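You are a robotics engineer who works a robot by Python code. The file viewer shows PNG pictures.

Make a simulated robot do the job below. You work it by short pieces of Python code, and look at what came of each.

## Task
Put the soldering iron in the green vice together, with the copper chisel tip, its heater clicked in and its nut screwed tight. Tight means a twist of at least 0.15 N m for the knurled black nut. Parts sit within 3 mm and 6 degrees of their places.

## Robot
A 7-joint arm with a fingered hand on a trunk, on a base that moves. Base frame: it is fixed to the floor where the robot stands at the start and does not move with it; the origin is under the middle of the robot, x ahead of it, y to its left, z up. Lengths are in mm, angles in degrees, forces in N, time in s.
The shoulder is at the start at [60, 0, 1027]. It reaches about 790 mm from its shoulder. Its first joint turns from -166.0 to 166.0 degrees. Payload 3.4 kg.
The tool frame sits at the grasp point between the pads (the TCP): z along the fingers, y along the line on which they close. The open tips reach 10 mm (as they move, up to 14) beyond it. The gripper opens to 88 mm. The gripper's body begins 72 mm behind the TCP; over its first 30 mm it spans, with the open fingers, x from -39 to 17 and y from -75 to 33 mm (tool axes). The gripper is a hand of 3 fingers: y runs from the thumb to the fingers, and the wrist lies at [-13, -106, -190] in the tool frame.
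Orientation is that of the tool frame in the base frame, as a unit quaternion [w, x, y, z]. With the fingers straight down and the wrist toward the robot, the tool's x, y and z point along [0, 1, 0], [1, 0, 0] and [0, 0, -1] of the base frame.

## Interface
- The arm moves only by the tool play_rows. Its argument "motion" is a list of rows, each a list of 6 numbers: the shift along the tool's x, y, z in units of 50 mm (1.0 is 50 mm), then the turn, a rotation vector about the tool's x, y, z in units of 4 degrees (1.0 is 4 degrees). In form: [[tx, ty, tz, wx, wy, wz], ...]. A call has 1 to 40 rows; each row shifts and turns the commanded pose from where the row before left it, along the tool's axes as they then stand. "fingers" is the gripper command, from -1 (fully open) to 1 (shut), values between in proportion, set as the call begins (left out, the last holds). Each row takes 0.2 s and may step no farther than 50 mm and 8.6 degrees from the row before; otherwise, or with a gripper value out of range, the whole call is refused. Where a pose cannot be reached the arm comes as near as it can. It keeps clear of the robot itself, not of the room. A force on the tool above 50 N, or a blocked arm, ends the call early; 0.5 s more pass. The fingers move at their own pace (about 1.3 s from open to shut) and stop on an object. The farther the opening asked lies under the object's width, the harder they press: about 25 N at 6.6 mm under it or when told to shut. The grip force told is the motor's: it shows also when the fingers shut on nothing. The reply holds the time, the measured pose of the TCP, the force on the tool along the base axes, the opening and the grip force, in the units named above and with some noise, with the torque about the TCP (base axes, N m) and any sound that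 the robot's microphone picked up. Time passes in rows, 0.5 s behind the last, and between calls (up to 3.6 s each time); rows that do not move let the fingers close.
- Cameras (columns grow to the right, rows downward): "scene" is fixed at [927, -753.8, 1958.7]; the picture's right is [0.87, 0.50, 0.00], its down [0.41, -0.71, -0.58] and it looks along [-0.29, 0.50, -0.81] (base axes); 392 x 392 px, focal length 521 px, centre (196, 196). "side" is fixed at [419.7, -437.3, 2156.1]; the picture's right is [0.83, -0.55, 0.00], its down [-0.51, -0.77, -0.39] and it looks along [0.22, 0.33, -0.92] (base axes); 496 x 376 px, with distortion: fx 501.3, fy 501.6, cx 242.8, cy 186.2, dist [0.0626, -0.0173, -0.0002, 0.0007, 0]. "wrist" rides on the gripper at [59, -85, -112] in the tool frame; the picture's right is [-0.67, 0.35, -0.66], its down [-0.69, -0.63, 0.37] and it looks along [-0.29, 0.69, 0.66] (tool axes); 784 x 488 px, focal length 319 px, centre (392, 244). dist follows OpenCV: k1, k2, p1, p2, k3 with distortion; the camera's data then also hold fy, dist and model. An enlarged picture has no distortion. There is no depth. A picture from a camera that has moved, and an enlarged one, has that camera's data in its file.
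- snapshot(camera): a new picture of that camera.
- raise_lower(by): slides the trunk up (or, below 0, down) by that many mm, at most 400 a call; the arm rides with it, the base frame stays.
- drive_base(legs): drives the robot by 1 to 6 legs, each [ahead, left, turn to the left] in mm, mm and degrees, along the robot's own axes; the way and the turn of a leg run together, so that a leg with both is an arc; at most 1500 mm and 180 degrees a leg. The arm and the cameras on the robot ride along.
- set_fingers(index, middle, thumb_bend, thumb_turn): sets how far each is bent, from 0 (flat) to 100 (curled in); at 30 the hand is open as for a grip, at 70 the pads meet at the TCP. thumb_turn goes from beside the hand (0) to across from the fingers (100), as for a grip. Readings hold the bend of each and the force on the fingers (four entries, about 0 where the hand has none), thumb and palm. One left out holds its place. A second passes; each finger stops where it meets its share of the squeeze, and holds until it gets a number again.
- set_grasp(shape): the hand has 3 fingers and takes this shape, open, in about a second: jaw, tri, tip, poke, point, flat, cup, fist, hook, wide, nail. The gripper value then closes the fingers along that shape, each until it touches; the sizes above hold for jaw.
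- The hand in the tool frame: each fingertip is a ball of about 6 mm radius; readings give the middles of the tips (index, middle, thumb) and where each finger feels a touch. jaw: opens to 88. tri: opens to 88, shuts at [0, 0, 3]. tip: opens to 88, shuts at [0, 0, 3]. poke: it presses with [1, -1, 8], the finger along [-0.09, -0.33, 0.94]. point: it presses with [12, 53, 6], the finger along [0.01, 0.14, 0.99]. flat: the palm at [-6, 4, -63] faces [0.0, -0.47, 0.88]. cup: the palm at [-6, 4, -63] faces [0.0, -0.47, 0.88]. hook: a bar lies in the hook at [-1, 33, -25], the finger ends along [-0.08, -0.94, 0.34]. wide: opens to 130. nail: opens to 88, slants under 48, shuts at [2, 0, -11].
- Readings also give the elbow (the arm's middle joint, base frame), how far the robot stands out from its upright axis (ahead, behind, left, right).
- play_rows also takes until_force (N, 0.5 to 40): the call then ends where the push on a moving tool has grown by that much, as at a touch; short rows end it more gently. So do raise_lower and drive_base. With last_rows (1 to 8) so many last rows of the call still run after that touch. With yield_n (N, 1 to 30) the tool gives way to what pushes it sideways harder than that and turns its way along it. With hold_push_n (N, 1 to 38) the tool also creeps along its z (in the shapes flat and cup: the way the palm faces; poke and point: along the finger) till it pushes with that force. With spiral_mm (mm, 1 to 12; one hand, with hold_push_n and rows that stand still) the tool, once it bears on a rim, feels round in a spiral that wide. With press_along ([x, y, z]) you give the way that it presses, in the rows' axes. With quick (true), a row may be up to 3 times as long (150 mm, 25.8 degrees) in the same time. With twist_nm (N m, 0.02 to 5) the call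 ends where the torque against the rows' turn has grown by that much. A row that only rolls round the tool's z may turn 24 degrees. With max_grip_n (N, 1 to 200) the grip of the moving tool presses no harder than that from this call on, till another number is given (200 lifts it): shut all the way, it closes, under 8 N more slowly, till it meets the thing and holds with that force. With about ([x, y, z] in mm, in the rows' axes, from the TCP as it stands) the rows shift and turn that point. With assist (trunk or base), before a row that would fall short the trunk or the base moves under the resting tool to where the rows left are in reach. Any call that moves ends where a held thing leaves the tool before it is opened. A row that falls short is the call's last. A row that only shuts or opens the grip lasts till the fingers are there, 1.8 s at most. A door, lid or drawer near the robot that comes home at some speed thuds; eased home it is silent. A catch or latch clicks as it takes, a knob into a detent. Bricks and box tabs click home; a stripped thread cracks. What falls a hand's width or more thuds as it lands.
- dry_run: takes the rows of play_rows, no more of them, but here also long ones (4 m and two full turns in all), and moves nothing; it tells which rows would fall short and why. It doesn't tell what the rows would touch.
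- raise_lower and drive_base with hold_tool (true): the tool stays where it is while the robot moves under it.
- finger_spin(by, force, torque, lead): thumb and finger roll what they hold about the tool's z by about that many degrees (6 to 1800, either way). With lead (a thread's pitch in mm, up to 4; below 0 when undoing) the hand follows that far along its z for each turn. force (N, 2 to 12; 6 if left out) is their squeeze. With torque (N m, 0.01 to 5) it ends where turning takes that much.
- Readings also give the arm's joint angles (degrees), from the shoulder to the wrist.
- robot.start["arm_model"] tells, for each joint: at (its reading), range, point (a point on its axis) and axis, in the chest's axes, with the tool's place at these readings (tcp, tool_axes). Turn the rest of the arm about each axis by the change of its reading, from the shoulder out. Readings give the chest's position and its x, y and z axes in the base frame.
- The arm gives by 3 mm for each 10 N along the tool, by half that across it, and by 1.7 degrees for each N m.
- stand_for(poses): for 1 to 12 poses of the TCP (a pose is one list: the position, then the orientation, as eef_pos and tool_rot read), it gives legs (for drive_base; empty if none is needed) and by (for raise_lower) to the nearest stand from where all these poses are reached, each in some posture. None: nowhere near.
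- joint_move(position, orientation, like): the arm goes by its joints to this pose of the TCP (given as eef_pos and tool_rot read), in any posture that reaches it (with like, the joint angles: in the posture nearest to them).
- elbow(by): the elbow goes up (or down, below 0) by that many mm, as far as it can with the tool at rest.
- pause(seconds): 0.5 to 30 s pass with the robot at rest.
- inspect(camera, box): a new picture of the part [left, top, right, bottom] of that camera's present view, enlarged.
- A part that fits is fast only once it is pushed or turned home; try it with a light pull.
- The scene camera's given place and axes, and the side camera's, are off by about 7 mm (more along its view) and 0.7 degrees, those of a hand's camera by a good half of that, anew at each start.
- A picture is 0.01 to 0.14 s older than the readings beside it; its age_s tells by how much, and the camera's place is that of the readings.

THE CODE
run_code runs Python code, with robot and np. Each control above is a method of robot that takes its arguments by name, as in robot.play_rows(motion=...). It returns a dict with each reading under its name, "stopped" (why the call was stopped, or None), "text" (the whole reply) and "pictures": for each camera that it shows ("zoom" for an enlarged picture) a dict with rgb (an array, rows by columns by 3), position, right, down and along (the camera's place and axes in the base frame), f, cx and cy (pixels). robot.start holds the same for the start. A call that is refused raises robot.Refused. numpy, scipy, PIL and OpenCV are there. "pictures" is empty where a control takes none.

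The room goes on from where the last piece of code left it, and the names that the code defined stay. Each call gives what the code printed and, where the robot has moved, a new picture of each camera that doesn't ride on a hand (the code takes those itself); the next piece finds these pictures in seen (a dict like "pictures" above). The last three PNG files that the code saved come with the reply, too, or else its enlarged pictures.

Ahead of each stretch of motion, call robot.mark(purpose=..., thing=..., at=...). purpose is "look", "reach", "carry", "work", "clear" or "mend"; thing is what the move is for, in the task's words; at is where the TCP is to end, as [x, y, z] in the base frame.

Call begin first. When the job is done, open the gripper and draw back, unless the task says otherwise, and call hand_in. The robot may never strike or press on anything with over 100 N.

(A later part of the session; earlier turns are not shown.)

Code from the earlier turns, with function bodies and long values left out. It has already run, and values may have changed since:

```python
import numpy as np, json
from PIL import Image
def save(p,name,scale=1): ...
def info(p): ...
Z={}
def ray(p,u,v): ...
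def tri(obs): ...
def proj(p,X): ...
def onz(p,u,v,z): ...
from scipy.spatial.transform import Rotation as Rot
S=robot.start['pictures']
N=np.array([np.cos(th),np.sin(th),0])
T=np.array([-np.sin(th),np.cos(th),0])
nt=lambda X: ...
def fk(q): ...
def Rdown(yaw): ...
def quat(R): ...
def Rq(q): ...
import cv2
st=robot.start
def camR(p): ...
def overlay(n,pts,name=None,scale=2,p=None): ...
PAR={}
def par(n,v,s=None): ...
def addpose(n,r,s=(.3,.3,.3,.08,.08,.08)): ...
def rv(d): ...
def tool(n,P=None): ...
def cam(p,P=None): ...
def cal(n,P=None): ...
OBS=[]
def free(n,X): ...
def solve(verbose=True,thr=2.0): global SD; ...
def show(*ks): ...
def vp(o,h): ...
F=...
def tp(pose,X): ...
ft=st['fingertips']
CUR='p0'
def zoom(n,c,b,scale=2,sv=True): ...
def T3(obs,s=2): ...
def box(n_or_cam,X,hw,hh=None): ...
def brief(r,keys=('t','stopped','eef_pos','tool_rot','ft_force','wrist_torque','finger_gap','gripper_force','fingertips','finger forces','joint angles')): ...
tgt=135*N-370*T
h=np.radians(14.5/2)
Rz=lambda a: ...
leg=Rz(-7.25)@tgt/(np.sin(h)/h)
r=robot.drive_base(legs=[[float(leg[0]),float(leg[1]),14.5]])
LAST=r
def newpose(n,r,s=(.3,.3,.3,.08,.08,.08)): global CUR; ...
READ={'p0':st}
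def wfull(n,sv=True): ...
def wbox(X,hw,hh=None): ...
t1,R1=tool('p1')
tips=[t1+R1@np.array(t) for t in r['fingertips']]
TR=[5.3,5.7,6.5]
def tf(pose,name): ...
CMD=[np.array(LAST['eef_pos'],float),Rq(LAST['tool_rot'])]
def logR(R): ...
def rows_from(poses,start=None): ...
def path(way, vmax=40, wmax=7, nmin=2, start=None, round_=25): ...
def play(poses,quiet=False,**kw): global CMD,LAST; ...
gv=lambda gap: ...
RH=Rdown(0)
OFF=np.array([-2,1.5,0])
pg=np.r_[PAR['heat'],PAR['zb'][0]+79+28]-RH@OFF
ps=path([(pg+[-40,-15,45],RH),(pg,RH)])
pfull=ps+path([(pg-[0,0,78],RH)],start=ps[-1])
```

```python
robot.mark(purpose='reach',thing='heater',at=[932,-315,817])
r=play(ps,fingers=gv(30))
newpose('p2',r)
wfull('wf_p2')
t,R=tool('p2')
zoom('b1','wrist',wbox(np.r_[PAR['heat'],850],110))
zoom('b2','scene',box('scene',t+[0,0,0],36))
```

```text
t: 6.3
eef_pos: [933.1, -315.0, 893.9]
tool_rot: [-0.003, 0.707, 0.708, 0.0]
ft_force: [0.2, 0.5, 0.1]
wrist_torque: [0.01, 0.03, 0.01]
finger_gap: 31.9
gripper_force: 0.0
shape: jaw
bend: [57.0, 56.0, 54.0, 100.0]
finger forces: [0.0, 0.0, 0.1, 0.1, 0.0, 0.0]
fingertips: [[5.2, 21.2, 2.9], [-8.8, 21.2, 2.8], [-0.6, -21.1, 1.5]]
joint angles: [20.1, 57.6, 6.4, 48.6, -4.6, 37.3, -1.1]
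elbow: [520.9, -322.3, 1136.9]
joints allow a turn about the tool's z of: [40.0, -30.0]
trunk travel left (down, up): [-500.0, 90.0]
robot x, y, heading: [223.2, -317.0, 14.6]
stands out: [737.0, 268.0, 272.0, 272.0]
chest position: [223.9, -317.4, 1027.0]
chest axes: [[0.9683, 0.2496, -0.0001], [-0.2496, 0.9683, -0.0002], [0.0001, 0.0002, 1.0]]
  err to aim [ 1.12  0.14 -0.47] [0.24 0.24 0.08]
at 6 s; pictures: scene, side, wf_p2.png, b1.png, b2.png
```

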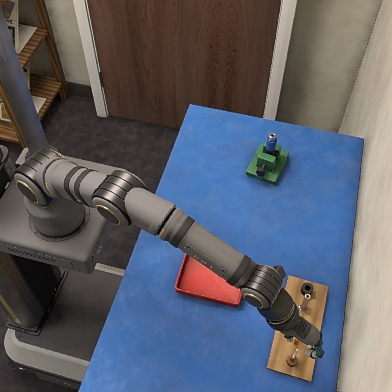

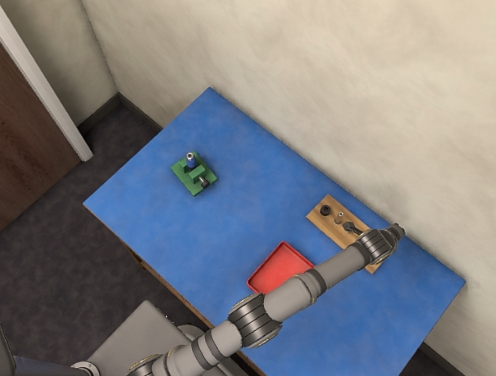

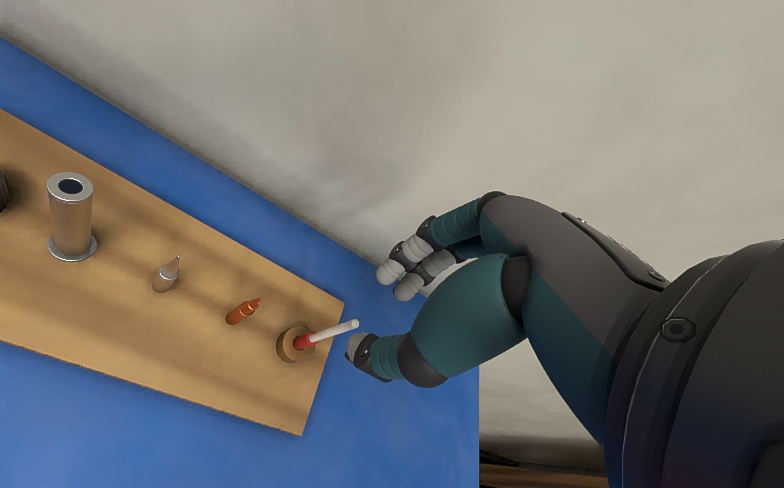

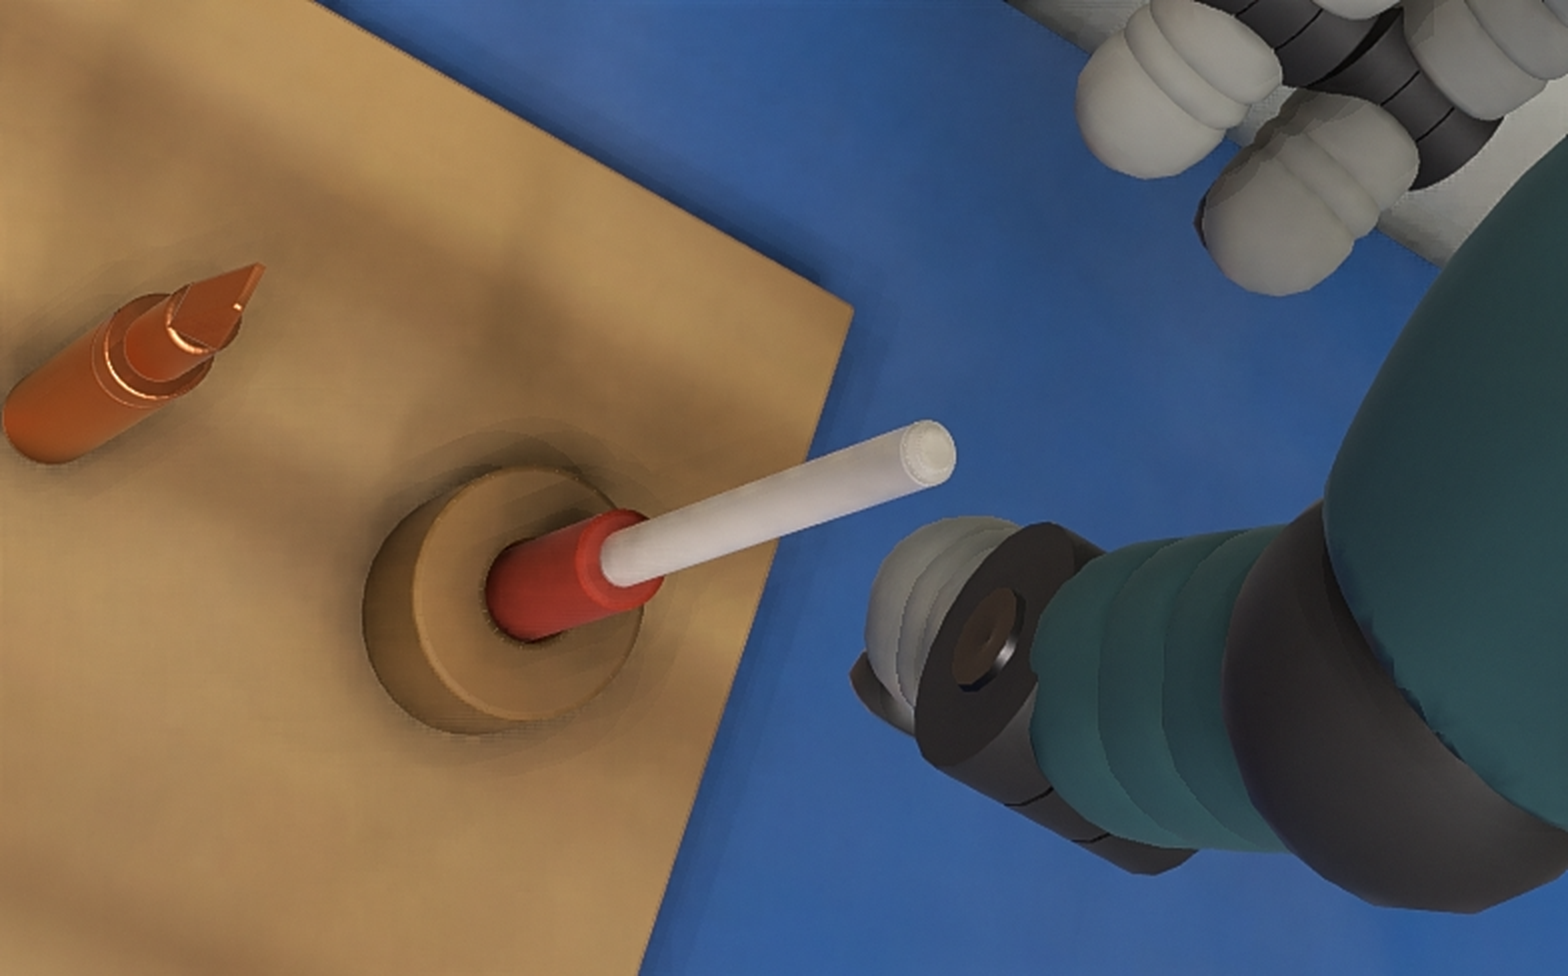

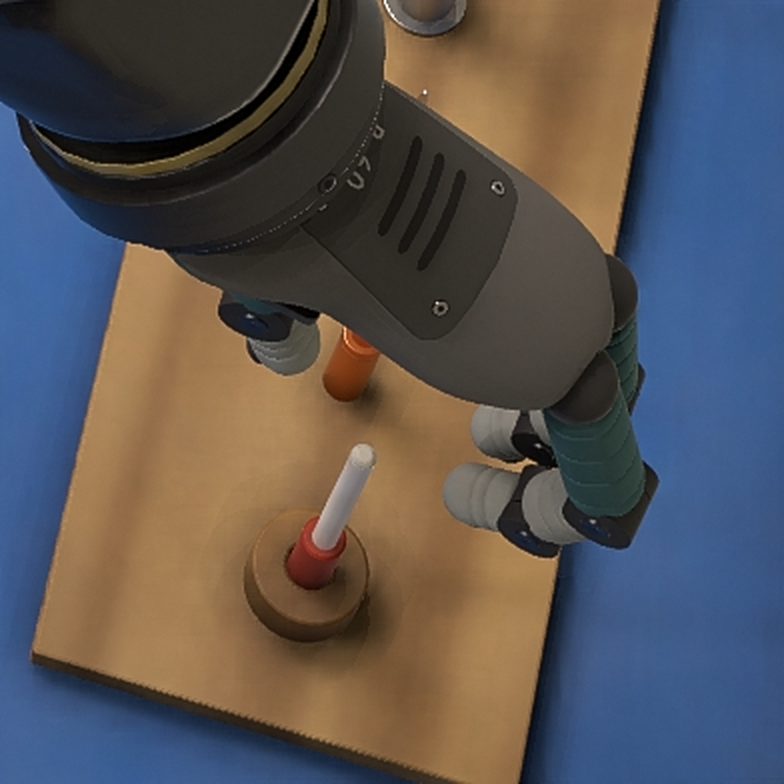

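```python
from scipy.ndimage import map_coordinates,gaussian_filter
def samp(im,U): return np.stack([map_coordinates(im[...,c],[U[...,1]-.5,U[...,0]-.5],order=1,mode='nearest') for c in range(3)],-1)
def edges(im,U,Nn,w):
    s=np.arange(-w,w+.01,.25);Tn=np.c_[-Nn[:,1],Nn[:,0]]
    pr=sum(samp(im,U[:,None]+Nn[:,None]*s[None,:,None]+Tn[:,None]*k) for k in(-1,0,1))/3
    g=np.linalg.norm(np.gradient(pr,axis=1),axis=2);g2=g*np.exp(-.5*(s/(w*.9))**2)
    i=np.clip(g2.argmax(1),1,len(s)-2);j=np.arange(len(U));a,b,c=g[j,i-1],g[j,i],g[j,i+1]
    d=np.clip((a-c)/(2*(a-2*b+c)-1e-9),-1,1);return s[i]+d*.25,b
def projs(p,X):
    v=X-np.array(p['position']);z=v@np.array(p['along']);return np.c_[p['cx']+p['f']*(v@np.array(p['right']))/z,p['cy']+p['f']*(v@np.array(p['down']))/z]
DBG={}
def fitc(n,C,r,axis=(0,0,1),uv=None,arc=None,w=4,fixr=False,sig=.8):
    # fits the picture of a 3D circle (axis None: a ball); arc: ranges of picture directions, deg (0 right, 90 down)
    p=cal(n);im=gaussian_filter(np.asarray(p['rgb'],float),(sig,sig,0));C=np.array(C,float);dep=(C-p['position'])@p['along']
    if uv is not None:
        o,d=ray(p,*uv);C=o+d*dep/(d@p['along'])
    for it in range(5):
        ax=np.array(axis,float) if axis is not None else C-p['position'];ax=ax/np.linalg.norm(ax)
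        e1=np.cross(ax,[1,.1,0]);e1/=np.linalg.norm(e1);e2=np.cross(ax,e1);a=np.linspace(0,2*np.pi,120,endpoint=False)
        E=np.cos(a)[:,None]*e1+np.sin(a)[:,None]*e2;U=projs(p,C+r*E);c0=proj(p,C)
        Tn=np.roll(U,-1,0)-np.roll(U,1,0);Nn=np.c_[Tn[:,1],-Tn[:,0]];Nn/=np.linalg.norm(Nn,axis=1)[:,None];Nn*=np.sign(((U-c0)*Nn).sum(1))[:,None]
        an=np.degrees(np.arctan2(*(U-c0).T[::-1]))%360;m=np.ones(len(a),bool)
        if arc: m=np.any([((an-a0)%360)<=((a1-a0)%360) for a0,a1 in arc],0)
        U,Nn=U[m],Nn[m];d,g=edges(im,U,Nn,w if it<2 else max(1.5,w/2))
        A=np.c_[Nn,((U-c0)*Nn).sum(1)];A=A[:,:2] if fixr else A;W=np.ones(len(d))
        for k in range(6):
            x=np.linalg.lstsq(A*W[:,None],d*W,rcond=None)[0];e=d-A@x;W=1/np.sqrt(1+(e/.5)**2)
        o,dd=ray(p,*(c0+x[:2]));C=o+dd*dep/(dd@p['along'])
        if not fixr: r*=1+x[2]
    DBG.setdefault(n,[]).append((U+Nn*d[:,None],proj(p,C)))
    return proj(p,C),r,float(np.median(np.abs(e)))
def fitl(n,A_,B_,r,w=4,sides=(1,-1),sig=.8,fixr=False):
    # fits the two outline edges of a cylinder from A to B; gives the axis' picture points at both ends and the radius
    p=cal(n);im=gaussian_filter(np.asarray(p['rgb'],float),(sig,sig,0));A_=np.array(A_,float);B_=np.array(B_,float);s=np.linspace(0,1,40)
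    for it in range(5):
        ax=(B_-A_)/np.linalg.norm(B_-A_);v=A_-p['position'];v=v-ax*(v@ax);D=np.linalg.norm(v);v/=D;e=np.cross(ax,v)
        Us,Ns,Js=[],[],[]
        for sg in sides:
            X=A_+s[:,None]*(B_-A_)+r*(sg*e*np.sqrt(1-(r/D)**2)-v*r/D);U=projs(p,X);dU=(projs(p,X+e*.01)-U)/.01
            tt=U[-1]-U[0];nn=np.array([tt[1],-tt[0]])/np.linalg.norm(tt);k=dU@nn
            Us.append(U);Ns.append(np.tile(nn,(len(s),1)));Js.append(np.c_[k*(1-s),k*s,k*sg])
        U,Nn,J=np.vstack(Us),np.vstack(Ns),np.vstack(Js);d,g=edges(im,U,Nn,w if it<2 else max(1.5,w/2));W=np.ones(len(d))
        if fixr or len(sides)==1: J=J[:,:2]
        for k in range(6):
            x=np.linalg.lstsq(J*W[:,None],d*W,rcond=None)[0];er=d-J@x;W=1/np.sqrt(1+(er/.5)**2)
        A_=A_+e*x[0];B_=B_+e*x[1]
        if len(x)>2: r+=x[2]
    DBG.setdefault(n,[]).append((U+Nn*d[:,None],proj(p,A_)))
    return proj(p,A_),proj(p,B_),r,float(np.median(np.abs(er)))
def dbg(n,scale=2):
    im=cv2.resize(np.asarray(Z[n]['rgb']).astype(np.uint8),None,fx=scale,fy=scale,interpolation=cv2.INTER_CUBIC)
    for U,c in DBG.pop(n,[]):
        for u in U: cv2.circle(im,(int(u[0]*scale),int(u[1]*scale)),1,(0,255,0),-1)
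        cv2.drawMarker(im,(int(c[0]*scale),int(c[1]*scale)),(255,0,255),cv2.MARKER_CROSS,8)
    Image.fromarray(im).save(n+'_f.png')
zoom('b3','wrist',wbox(np.r_[PAR['slv'],820],125),sv=False)
f2=READ['p2']['fingertips'];tips=[t+R@np.array(x) for x in f2]
H=lambda o,h:np.r_[PAR[o],PAR['zb'][0]+h]
res={}
res['b1i']=fitc('b1',tips[0],5.3,None,uv=(1147/2,110/2),arc=[(50,230)]);res['b1m']=fitc('b1',tips[1],5.7,None,uv=(1278/2,222/2),arc=[(40,165)]);res['b1t']=fitc('b1',tips[2],6.3,None,uv=(965/2,615/2),arc=[(165,250)])
res['b2i']=fitc('b2',tips[0],5.3,None,uv=(500/2,430/2),arc=[(100,230)],w=2);res['b2m']=fitc('b2',tips[1],5.7,None,uv=(474/2,492/2),arc=[(110,275)],w=2);res['b2t']=fitc('b2',tips[2],6.3,None,uv=(286/2,342/2),arc=[(-10,120)],w=2)
res['b1top']=fitc('b1',H('heat',78.5),2.6,uv=(928/2,454/2),arc=[(265,70)])
res['b1hold']=fitc('b1',H('heat',14),12,uv=(528/2,594/2),arc=[(10,60),(270,310)])
res['b1rod']=fitl('b1',H('heat',40),H('heat',74),2.6,w=8);res['b1plug']=fitl('b1',H('heat',16),H('heat',28),4.3,w=8)
res['b2rod']=fitl('b2',H('heat',45),H('heat',74),2.6,w=3)
for k,v in res.items(): print(k,v)
for i in range(3): print(proj(cal('b1'),tips[i]),proj(cal('b2'),tips[i]))
print(proj(cal('b1'),H('heat',79)),proj(cal('b2'),H('heat',79)))
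dbg('b1');dbg('b2');save(Z['b3'],'b3.png',2)
```

```text
b1i (array([575.1 ,  51.37]), np.float64(5.6929531839499985), 0.2234668089095918)
b1m (array([638.37, 108.01]), np.float64(6.059815853574625), 0.1940523573945156)
b1t (array([482.13, 308.07]), np.float64(6.171965211228619), 0.2669267130240017)
b2i (array([250.91, 214.62]), np.float64(5.740695518816749), 0.2273471811370433)
b2m (array([237.06, 247.42]), np.float64(5.815474559753452), 0.14713207744147716)
b2t (array([143.54, 170.76]), np.float64(6.312528426410218), 0.0949565078328633)
b1top (array([464.64, 226.19]), np.float64(2.5142188512242467), 0.04095322407318311)
b1hold (array([267.45, 296.64]), np.float64(11.66829312853611), 0.13759265901586032)
b1rod (array([328.32, 273.59]), array([434.23, 236.84]), np.float64(2.4764904929399036), 0.03849208831889521)
b1plug (array([266.76, 294.76]), array([296.38, 284.63]), np.float64(4.470341397759179), 0.08688432172737812)
b2rod (array([168.2 , 256.49]), array([179.99, 232.02]), np.float64(2.5075089225130127), 0.07037947378977848)
[566.67  50.12] [250.47 216.28]
[628.22 109.21] [236.29 247.61]
[482.27 309.31] [143.49 174.02]
[449.49 222.38] [182.17 227.75]
at 6 s; pictures: b1_f.png, b2_f.png, b3.png
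```

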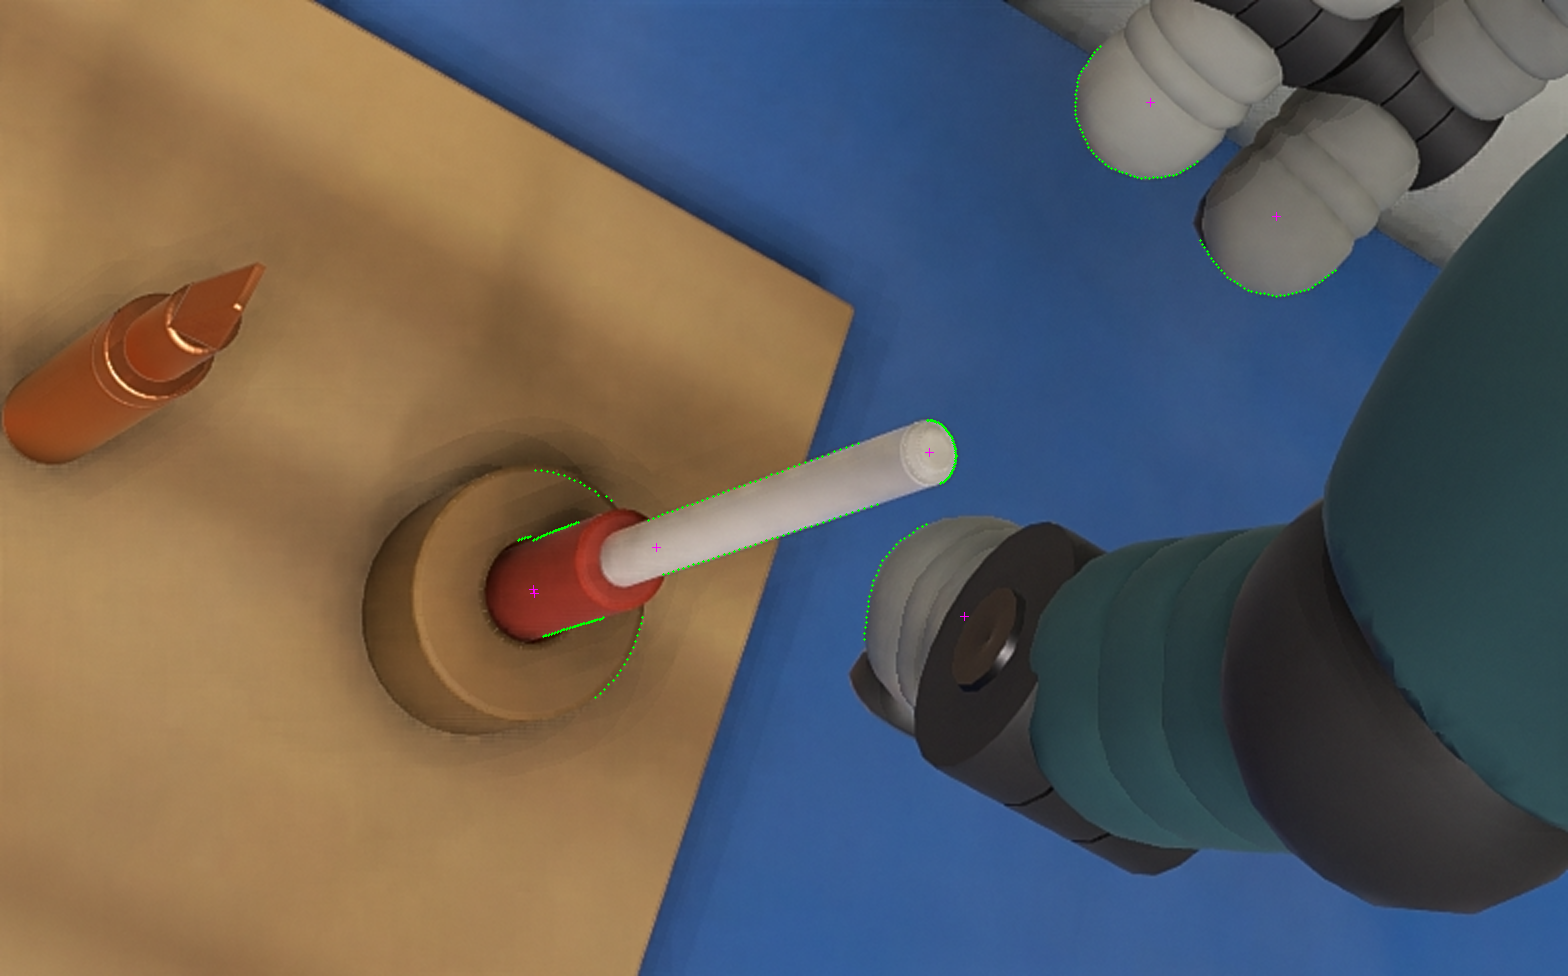

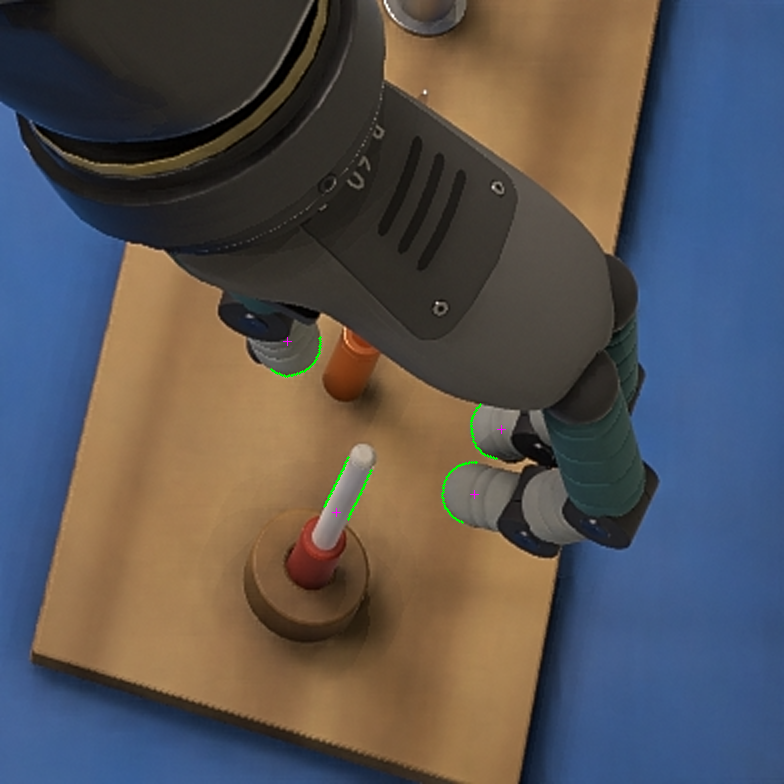

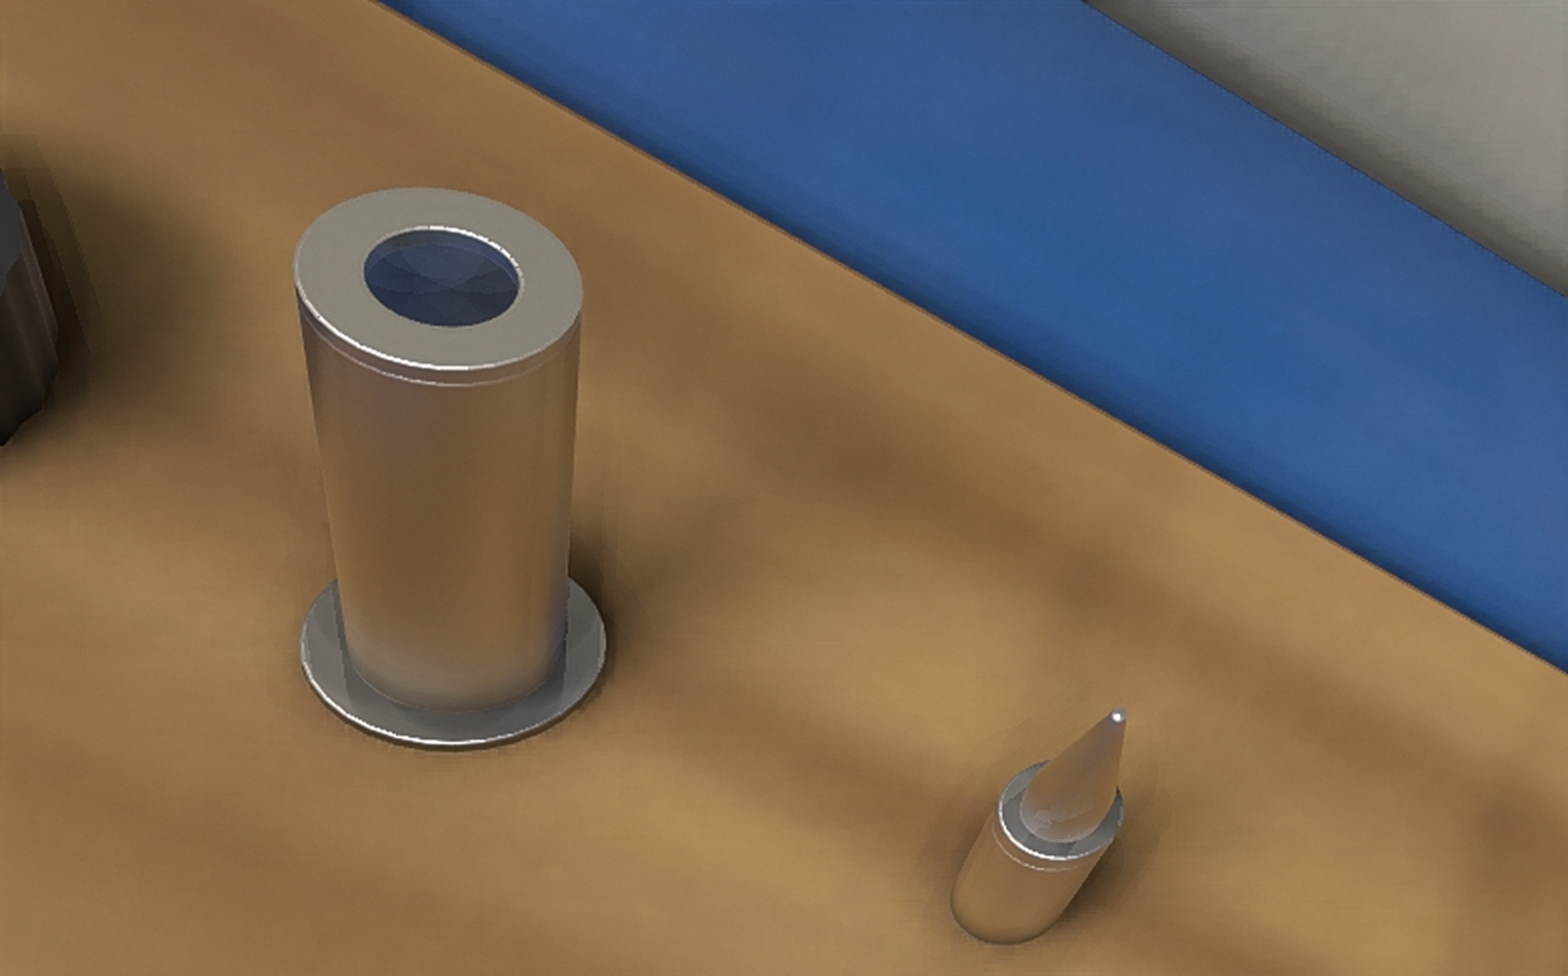

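```python
for i,k in enumerate('imt'):
    OBS.append(('b1',tp('p2',f2[i]),*res['b1'+k][0],4,'tip'+k));OBS.append(('b2',tp('p2',f2[i]),*res['b2'+k][0],1.2,'tip'+k))
OBS.append(('b2',tf('p2','scrA'),498/2,187/2,.7,'scrA'));OBS.append(('b2',tf('p2','scrB'),440/2,308/2,.7,'scrB'))
OBS.append(('b1',F['heat_top'],465.5,226,1.5,'heat_top'));OBS.append(('b1',F['heat_red'],623/2,559/2,2,'heat_red'));OBS.append(('b1',F['board_c2'],854/2,308/2,1.5,'c2'));OBS.append(('b1',F['cu_top'],251/2,285/2,2,'cu_top'))
par('h_cush',29)
a=fitc('b3',H('slv',66),7,uv=(438/2,278/2),arc=[(170,10)]);b=fitc('b3',H('slv',66),3.8,uv=(443/2,276/2),arc=[(10,200)]);c=fitc('b3',H('slv',1.5),9.5,uv=(453/2,645/2),arc=[(150,215),(-35,30)]);print(a,b,c)
d=fitl('b3',H('slv',20),H('slv',58),7,w=10);print(d)
e=fitc('b1',H('cu',29),4.7,uv=(160/2,345/2),arc=[(20,80),(240,280)]);print(e);g=fitl('b1',H('cu',3),H('cu',24),4.7,w=10);print(g)
OBS.append(('b3',F['slv_top'],*a[0],1,'slv_top'));OBS.append(('b3',F['slv_bot'],*c[0],1.5,'slv_bot'));OBS.append(('b3',F['steel_top'],1118/2,716/2,1.5,'steel_top'))
OBS.append(('b1',vp('cu','h_cush'),*e[0],1.5,'cush'))
OBS.append(('wf_p2',F['board_c3'],302.5,435.5,.7,'c3'))
solve();show('scene','side','wrist','zb','nut','slv','cu','heat','sock','h_nut','h_slv','h_cu','h_cush','h_heat','h_red','scrA','scrB','pose_p0','pose_p1','pose_p2')
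dbg('b3');dbg('b1')
```

```text
(array([221.69, 138.84]), np.float64(6.526059241283786), 0.09979190817269733) (array([221.64, 138.86]), np.float64(3.5099149379909362), 0.05647979713369405) (array([229.46, 320.97]), np.float64(9.268246142309756), 0.09041991982228954)
(array([220.67, 276.58]), array([214.83, 164.62]), np.float64(7.356678811167275), 0.3576287517668712)
(array([ 80.19, 173.07]), np.float64(4.494228500313189), 0.0915011958846059)
(array([ 28.78, 207.59]), array([ 67.55, 181.63]), np.float64(4.46207676455766), 0.2709278829752863)
rms 0.6119932750995741
  big d3 cu_top [-2.48  1.86]
  big db board_c3 [2.02 0.35]
scene [ 1.5   0.72 -1.08 -0.03  0.33 -0.02] +- [1.59 1.54 1.08 0.08 0.08 0.04]
side [-0.52 -1.96  1.54  0.14 -0.16  0.24] +- [1.81 1.62 1.31 0.08 0.08 0.06]
wrist [ 0.38 -3.45 -5.79  0.09  0.01  0.1 ] +- [0.36 0.31 0.44 0.07 0.07 0.09]
zb [789.43] +- [0.65]
nut [ 894.15 -142.5 ] +- [0.48 0.52]
slv [ 904.13 -186.45] +- [0.42 0.46]
cu [ 923.76 -274.35] +- [0.43 0.41]
heat [ 933.35 -318.33] +- [0.4  0.38]
sock [641.83 170.35 913.77] +- [0.57 0.79 1.02]
h_nut [19.41] +- [0.53]
h_slv [65.56] +- [0.37]
h_cu [48.5] +- [0.48]
h_cush [27.61] +- [0.89]
h_heat [78.89] +- [0.44]
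h_red [30.11] +- [0.47]
scrA [  4.66   0.55 -97.22] +- [0.47 0.33 0.97]
scrB [-20.19   0.32 -95.77] +- [0.5  0.35 1.05]
pose_p0 [ 0.13 -0.07 -0.06  0.02 -0.03 -0.03] +- [0.29 0.28 0.29 0.07 0.06 0.06]
pose_p1 [-0.13 -0.06  0.12 -0.05  0.    0.01] +- [0.27 0.24 0.29 0.06 0.06 0.06]
pose_p2 [-0.02  0.12 -0.06  0.04  0.02 -0.01] +- [0.29 0.29 0.3  0.07 0.07 0.07]
at 6 s; pictures: b3_f.png, b1_f.png
```

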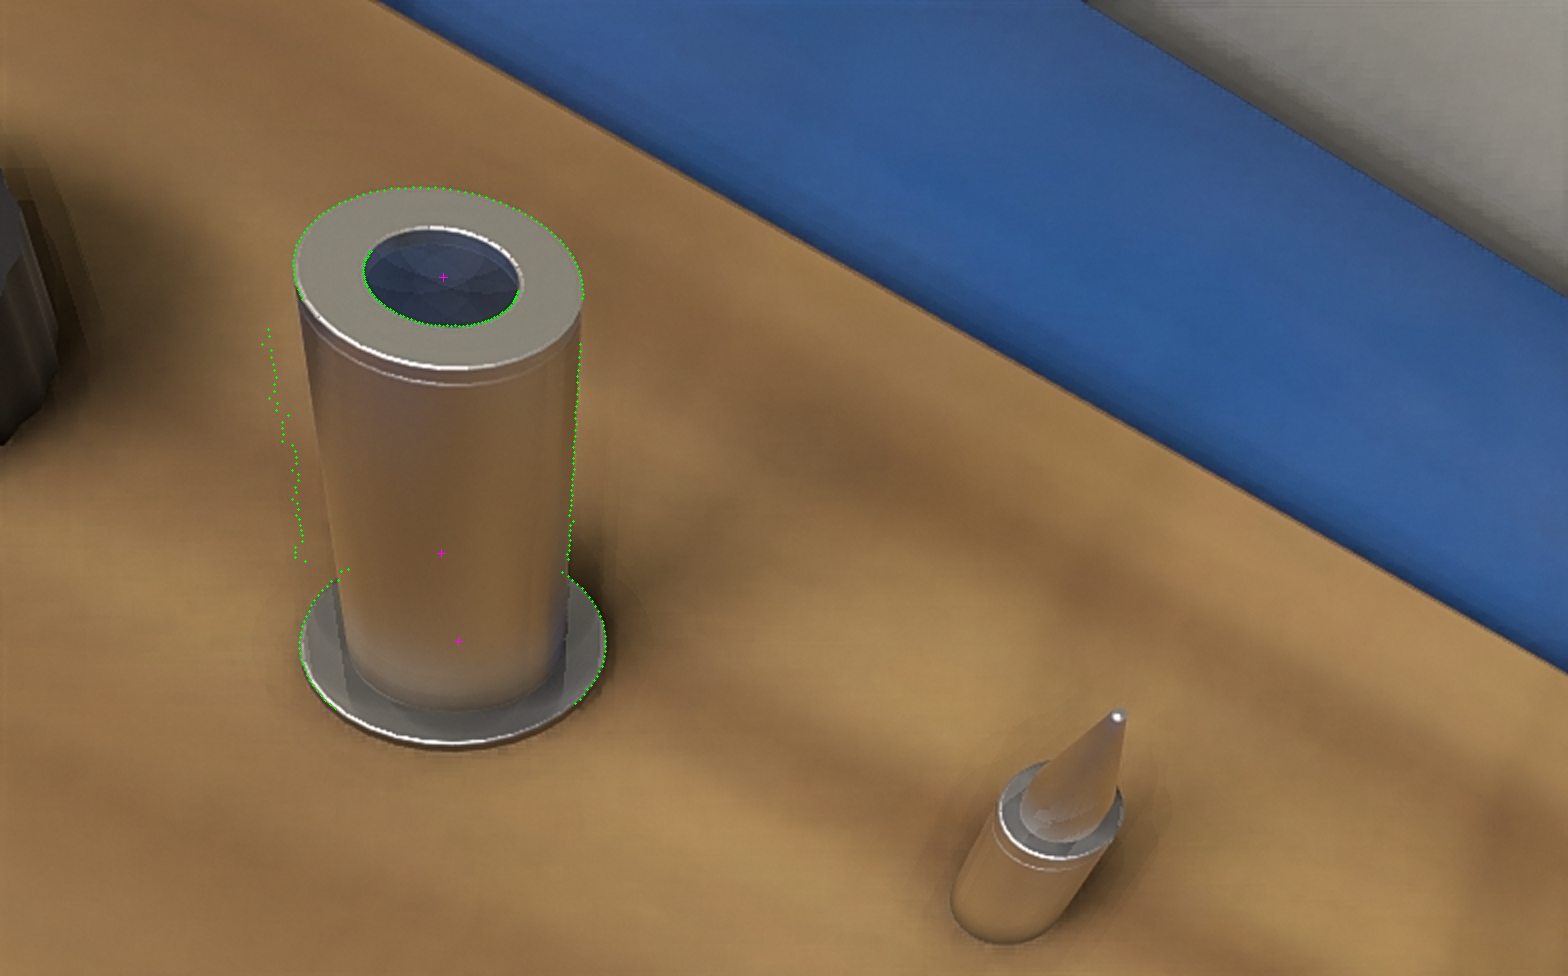

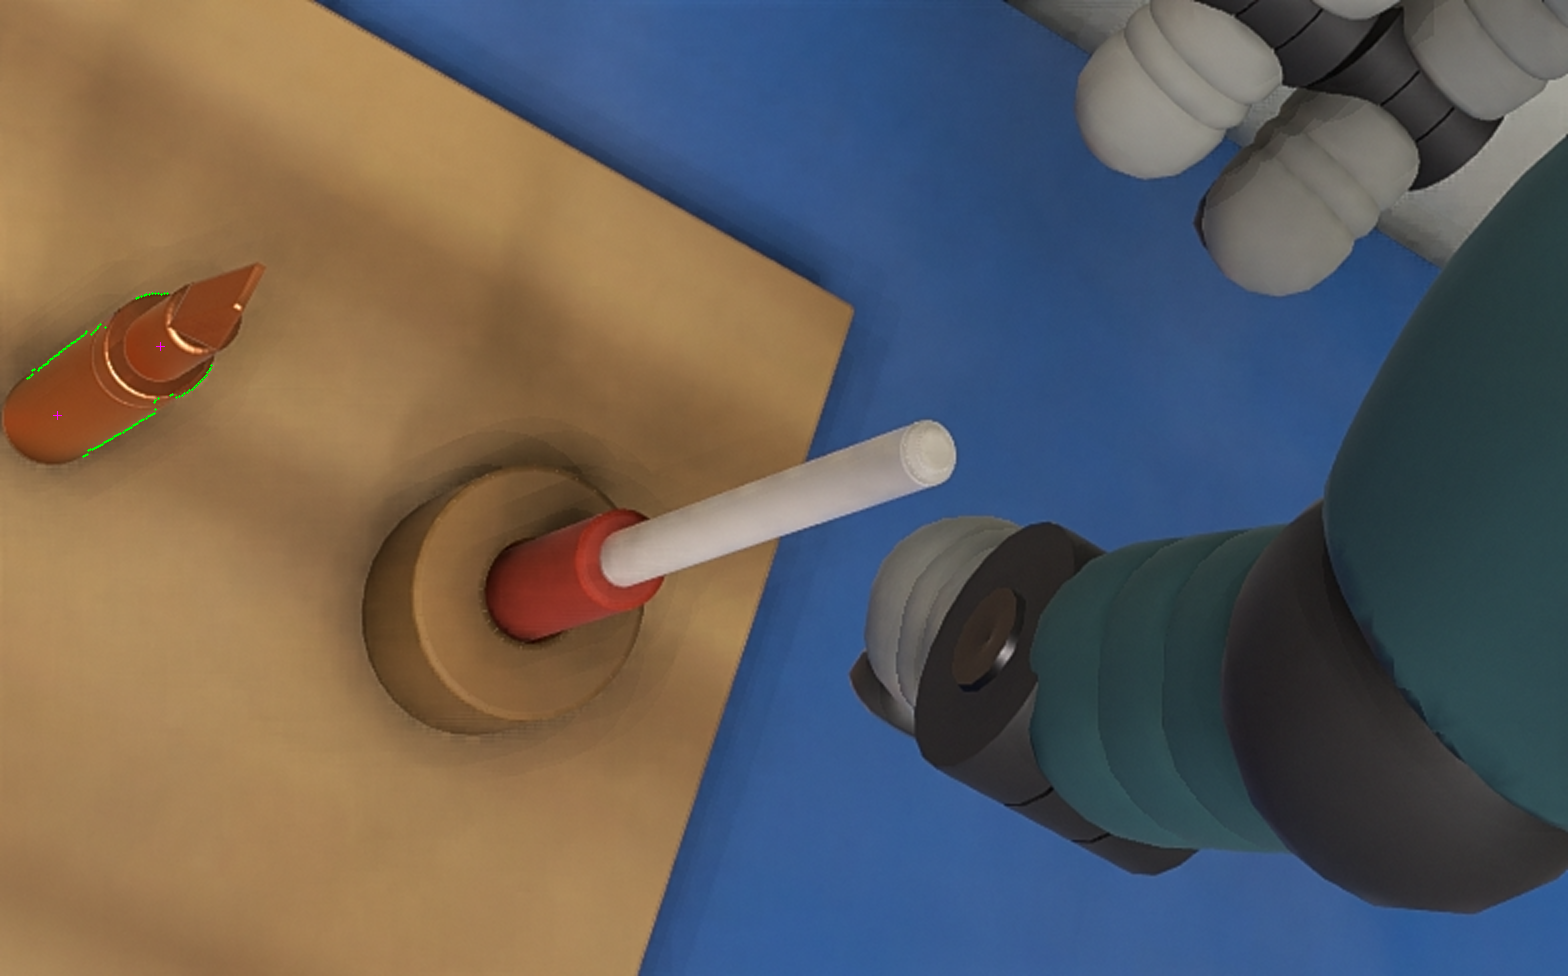

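```python
def aim(pos,R):
    # aim that brings the measured pose to (pos,R), given the present offset between aim and reading
    ep=np.array(LAST['eef_pos'])-CMD[0];eR=Rq(LAST['tool_rot'])@CMD[1].T
    return np.array(pos,float)-ep,eR.T@R
OFF=np.array([-1.8,1.3,0])
g=H('heat',29.3)-RH@OFF;print(g)
a=aim(g,RH)
r=play(path([(a[0]+[0,0,45],a[1]),a],vmax=22,round_=10),fingers=gv(24))
newpose('p3',r);wfull('wf_p3',False);t,R=tool('p3')
zoom('c1','wrist',wbox(t,80));zoom('c2','scene',box('scene',t,30))
print('heater in tool',R.T@(H('heat',26.5)-t))
```

```text
[ 932.05 -316.53  818.73]
t: 7.7
eef_pos: [930.6, -315.5, 819.0]
tool_rot: [0.001, 0.707, 0.707, -0.002]
ft_force: [0.7, 0.5, 0.0]
wrist_torque: [0.02, 0.01, 0.03]
finger_gap: 24.1
gripper_force: 0.1
shape: jaw
bend: [59.0, 59.0, 59.0, 100.0]
finger forces: [0.1, 0.1, 0.1, 0.0, 0.1, 0.1]
fingertips: [[5.1, 18.1, 2.9], [-9.1, 18.4, 2.5], [0.0, -18.2, 2.1]]
joint angles: [19.7, 63.6, 5.4, 52.1, -5.0, 27.6, -0.9]
elbow: [529.8, -323.2, 1111.6]
joints allow a turn about the tool's z of: [50.0, -30.0]
trunk travel left (down, up): [-500.0, 90.0]
robot x, y, heading: [223.2, -317.0, 14.6]
stands out: [732.0, 268.0, 272.0, 272.0]
chest position: [224.0, -317.4, 1027.0]
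chest axes: [[0.9683, 0.2496, -0.0002], [-0.2496, 0.9683, -0.0002], [0.0002, 0.0002, 1.0]]
  err to aim [-0.33  1.17 -0.2 ] [-0.    0.32  0.08]
heater in tool [-2.81  2.75  3.08]
at 8 s; pictures: scene, side, c1.png, c2.png
```

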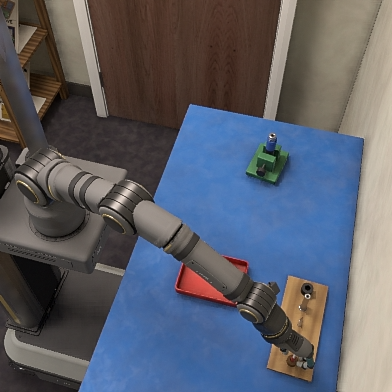

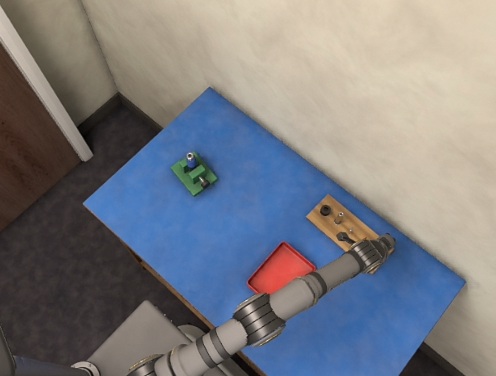

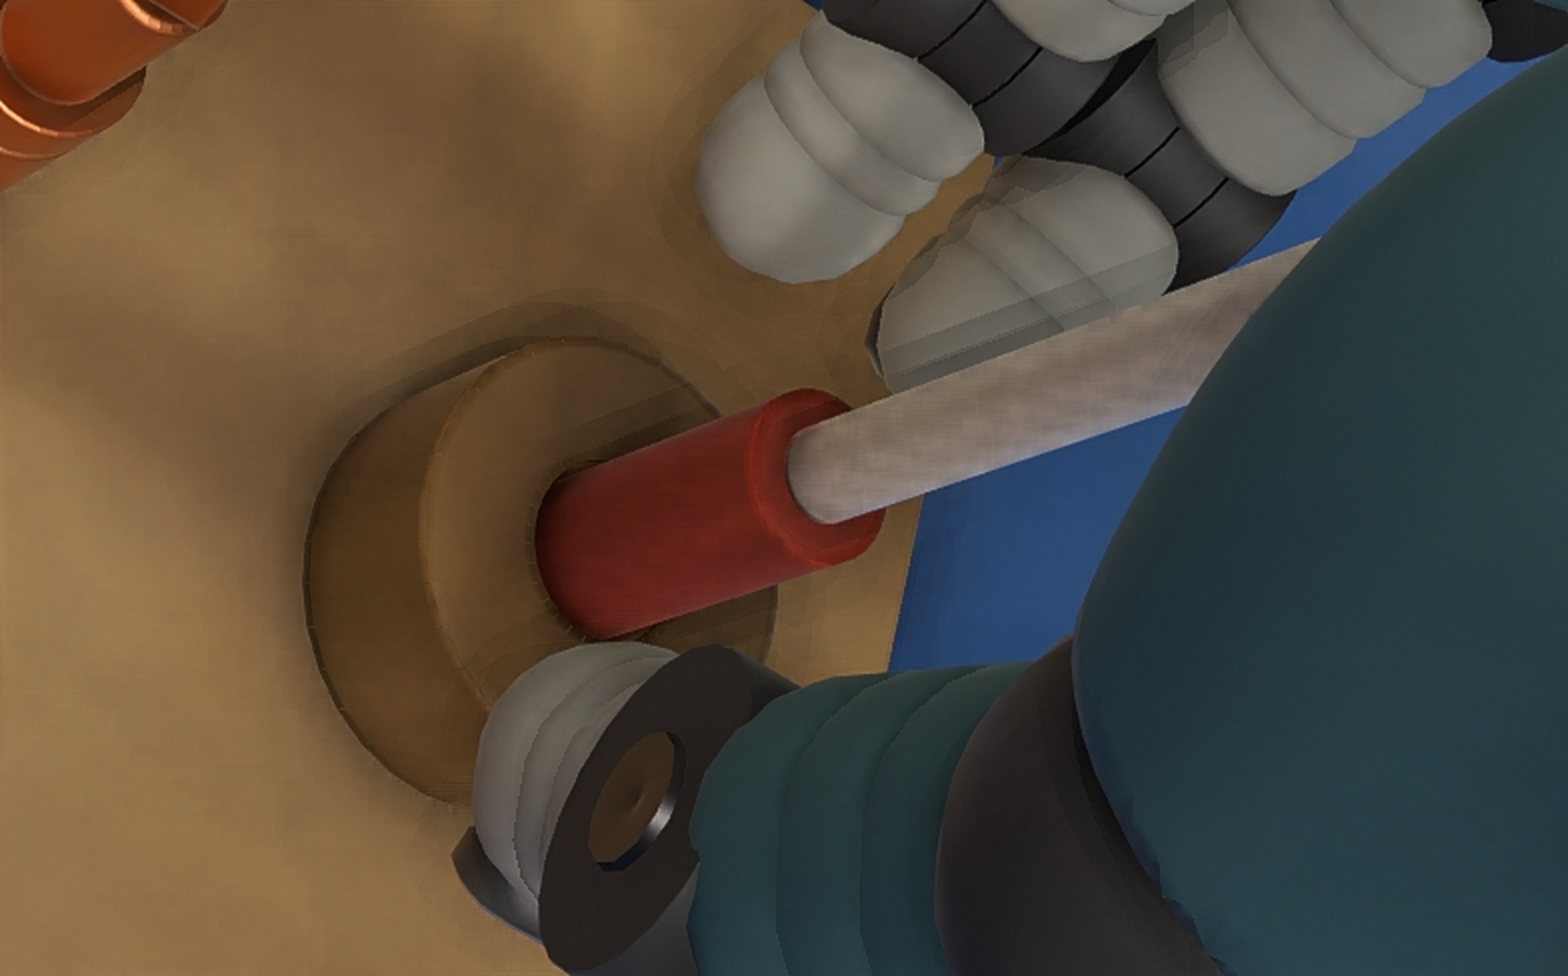

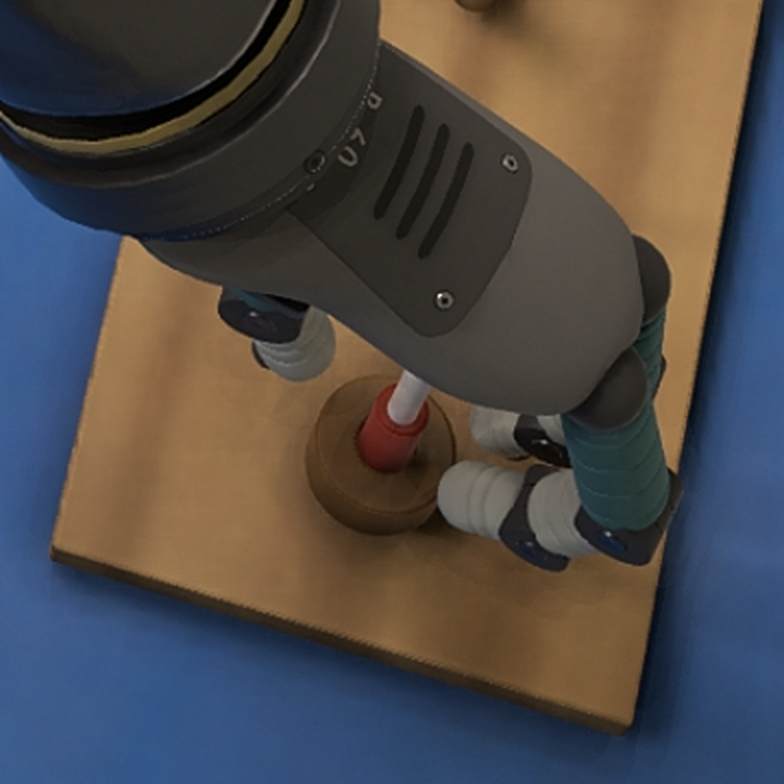

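```python
f3=READ['p3']['fingertips'];tips=[t+R@np.array(x) for x in f3]
q={}
q['c1i']=fitc('c1',tips[0],5.7,None,uv=(803/2,180/2),arc=[(50,230)]);q['c1t']=fitc('c1',tips[2],6.2,None,uv=(615/2,780/2),arc=[(165,250)])
q['c2i']=fitc('c2',tips[0],5.7,None,uv=(503/2,425/2),arc=[(100,200)],w=2);q['c2m']=fitc('c2',tips[1],5.8,None,uv=(473/2,494/2),arc=[(110,275)],w=2);q['c2t']=fitc('c2',tips[2],6.3,None,uv=(297/2,343/2),arc=[(-10,120)],w=2)
q['rodb']=fitc('c1',H('heat',30),2.5,uv=(823/2,476/2),arc=[(85,235)]);q['plugt']=fitc('c1',H('heat',29.7),4.5,uv=(818/2,478/2),arc=[(250,285),(30,70)],fixr=True)
q['rod']=fitl('c1',H('heat',35),H('heat',55),2.5,w=10)
for k,v in q.items(): print(k,v)
print(proj(cal('c1'),H('heat',30)),proj(cal('c1'),H('heat',35)),proj(cal('c1'),H('heat',55)))
OBS.append(('c1',tp('p3',f3[0]),*q['c1i'][0],5,'tipi'));OBS.append(('c1',tp('p3',f3[2]),*q['c1t'][0],6,'tipt'))
for i,k in enumerate('imt'): OBS.append(('c2',tp('p3',f3[i]),*q['c2'+k][0],1.3,'tip'+k))
OBS.append(('c2',tf('p3','scrA'),510/2,162/2,.7,'scrA'));OBS.append(('c2',tf('p3','scrB'),444/2,300/2,.7,'scrB'))
OBS.append(('c1',F['heat_red'],*q['rodb'][0],2,'heat_red'));OBS.append(('c2',F['heat_red'],403/2,410/2,1,'heat_red'))
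solve();show('wrist','zb','heat','sock','h_heat','h_red','pose_p2','pose_p3')
t,R=tool('p3');print('heater in tool',R.T@(H('heat',26.5)-t));dbg('c1')
```

```text
c1i (array([400.63,  88.43]), np.float64(5.6548666725173575), 0.397086291537994)
c1t (array([301.4, 387.3]), np.float64(5.932655071359153), 0.2273687650978894)
c2i (array([251.48, 211.24]), np.float64(5.54815010255788), 0.15361799437730922)
c2m (array([235.89, 248.53]), np.float64(5.640342808528617), 0.1360361255775645)
c2t (array([148.54, 170.76]), np.float64(6.536442887163005), 0.09566881273943251)
rodb (array([414.03, 236.17]), np.float64(2.659566352381925), 0.16624948011254198)
plugt (array([409.87, 237.65]), 4.5, 0.10886328818213421)
rod (array([452.07, 222.85]), array([597.86, 171.5 ]), np.float64(2.5056032314563517), 0.031450919923309825)
[421.45 240.36] [454.1  228.78] [599.89 177.09]
rms 0.6207476311750416
  big d3 cu_top [-2.44  1.96]
  big b1 tipm [-8.29 -0.14]
  big c1 tipt [ 0.66 12.38]
wrist [ 0.54 -3.18 -5.89  0.12 -0.03  0.1 ] +- [0.31 0.29 0.41 0.07 0.07 0.09]
zb [789.26] +- [0.53]
heat [ 933.21 -318.13] +- [0.3  0.31]
sock [641.48 170.4  913.75] +- [0.53 0.75 0.95]
h_heat [78.85] +- [0.43]
h_red [29.97] +- [0.43]
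pose_p2 [-0.13  0.36 -0.17  0.06 -0.01 -0.01] +- [0.23 0.26 0.27 0.07 0.07 0.07]
pose_p3 [ 0.13 -0.25  0.1   0.    0.03  0.  ] +- [0.24 0.26 0.27 0.07 0.08 0.08]
heater in tool [-2.37  2.48  3.35]
at 8 s; pictures: c1_f.png
```

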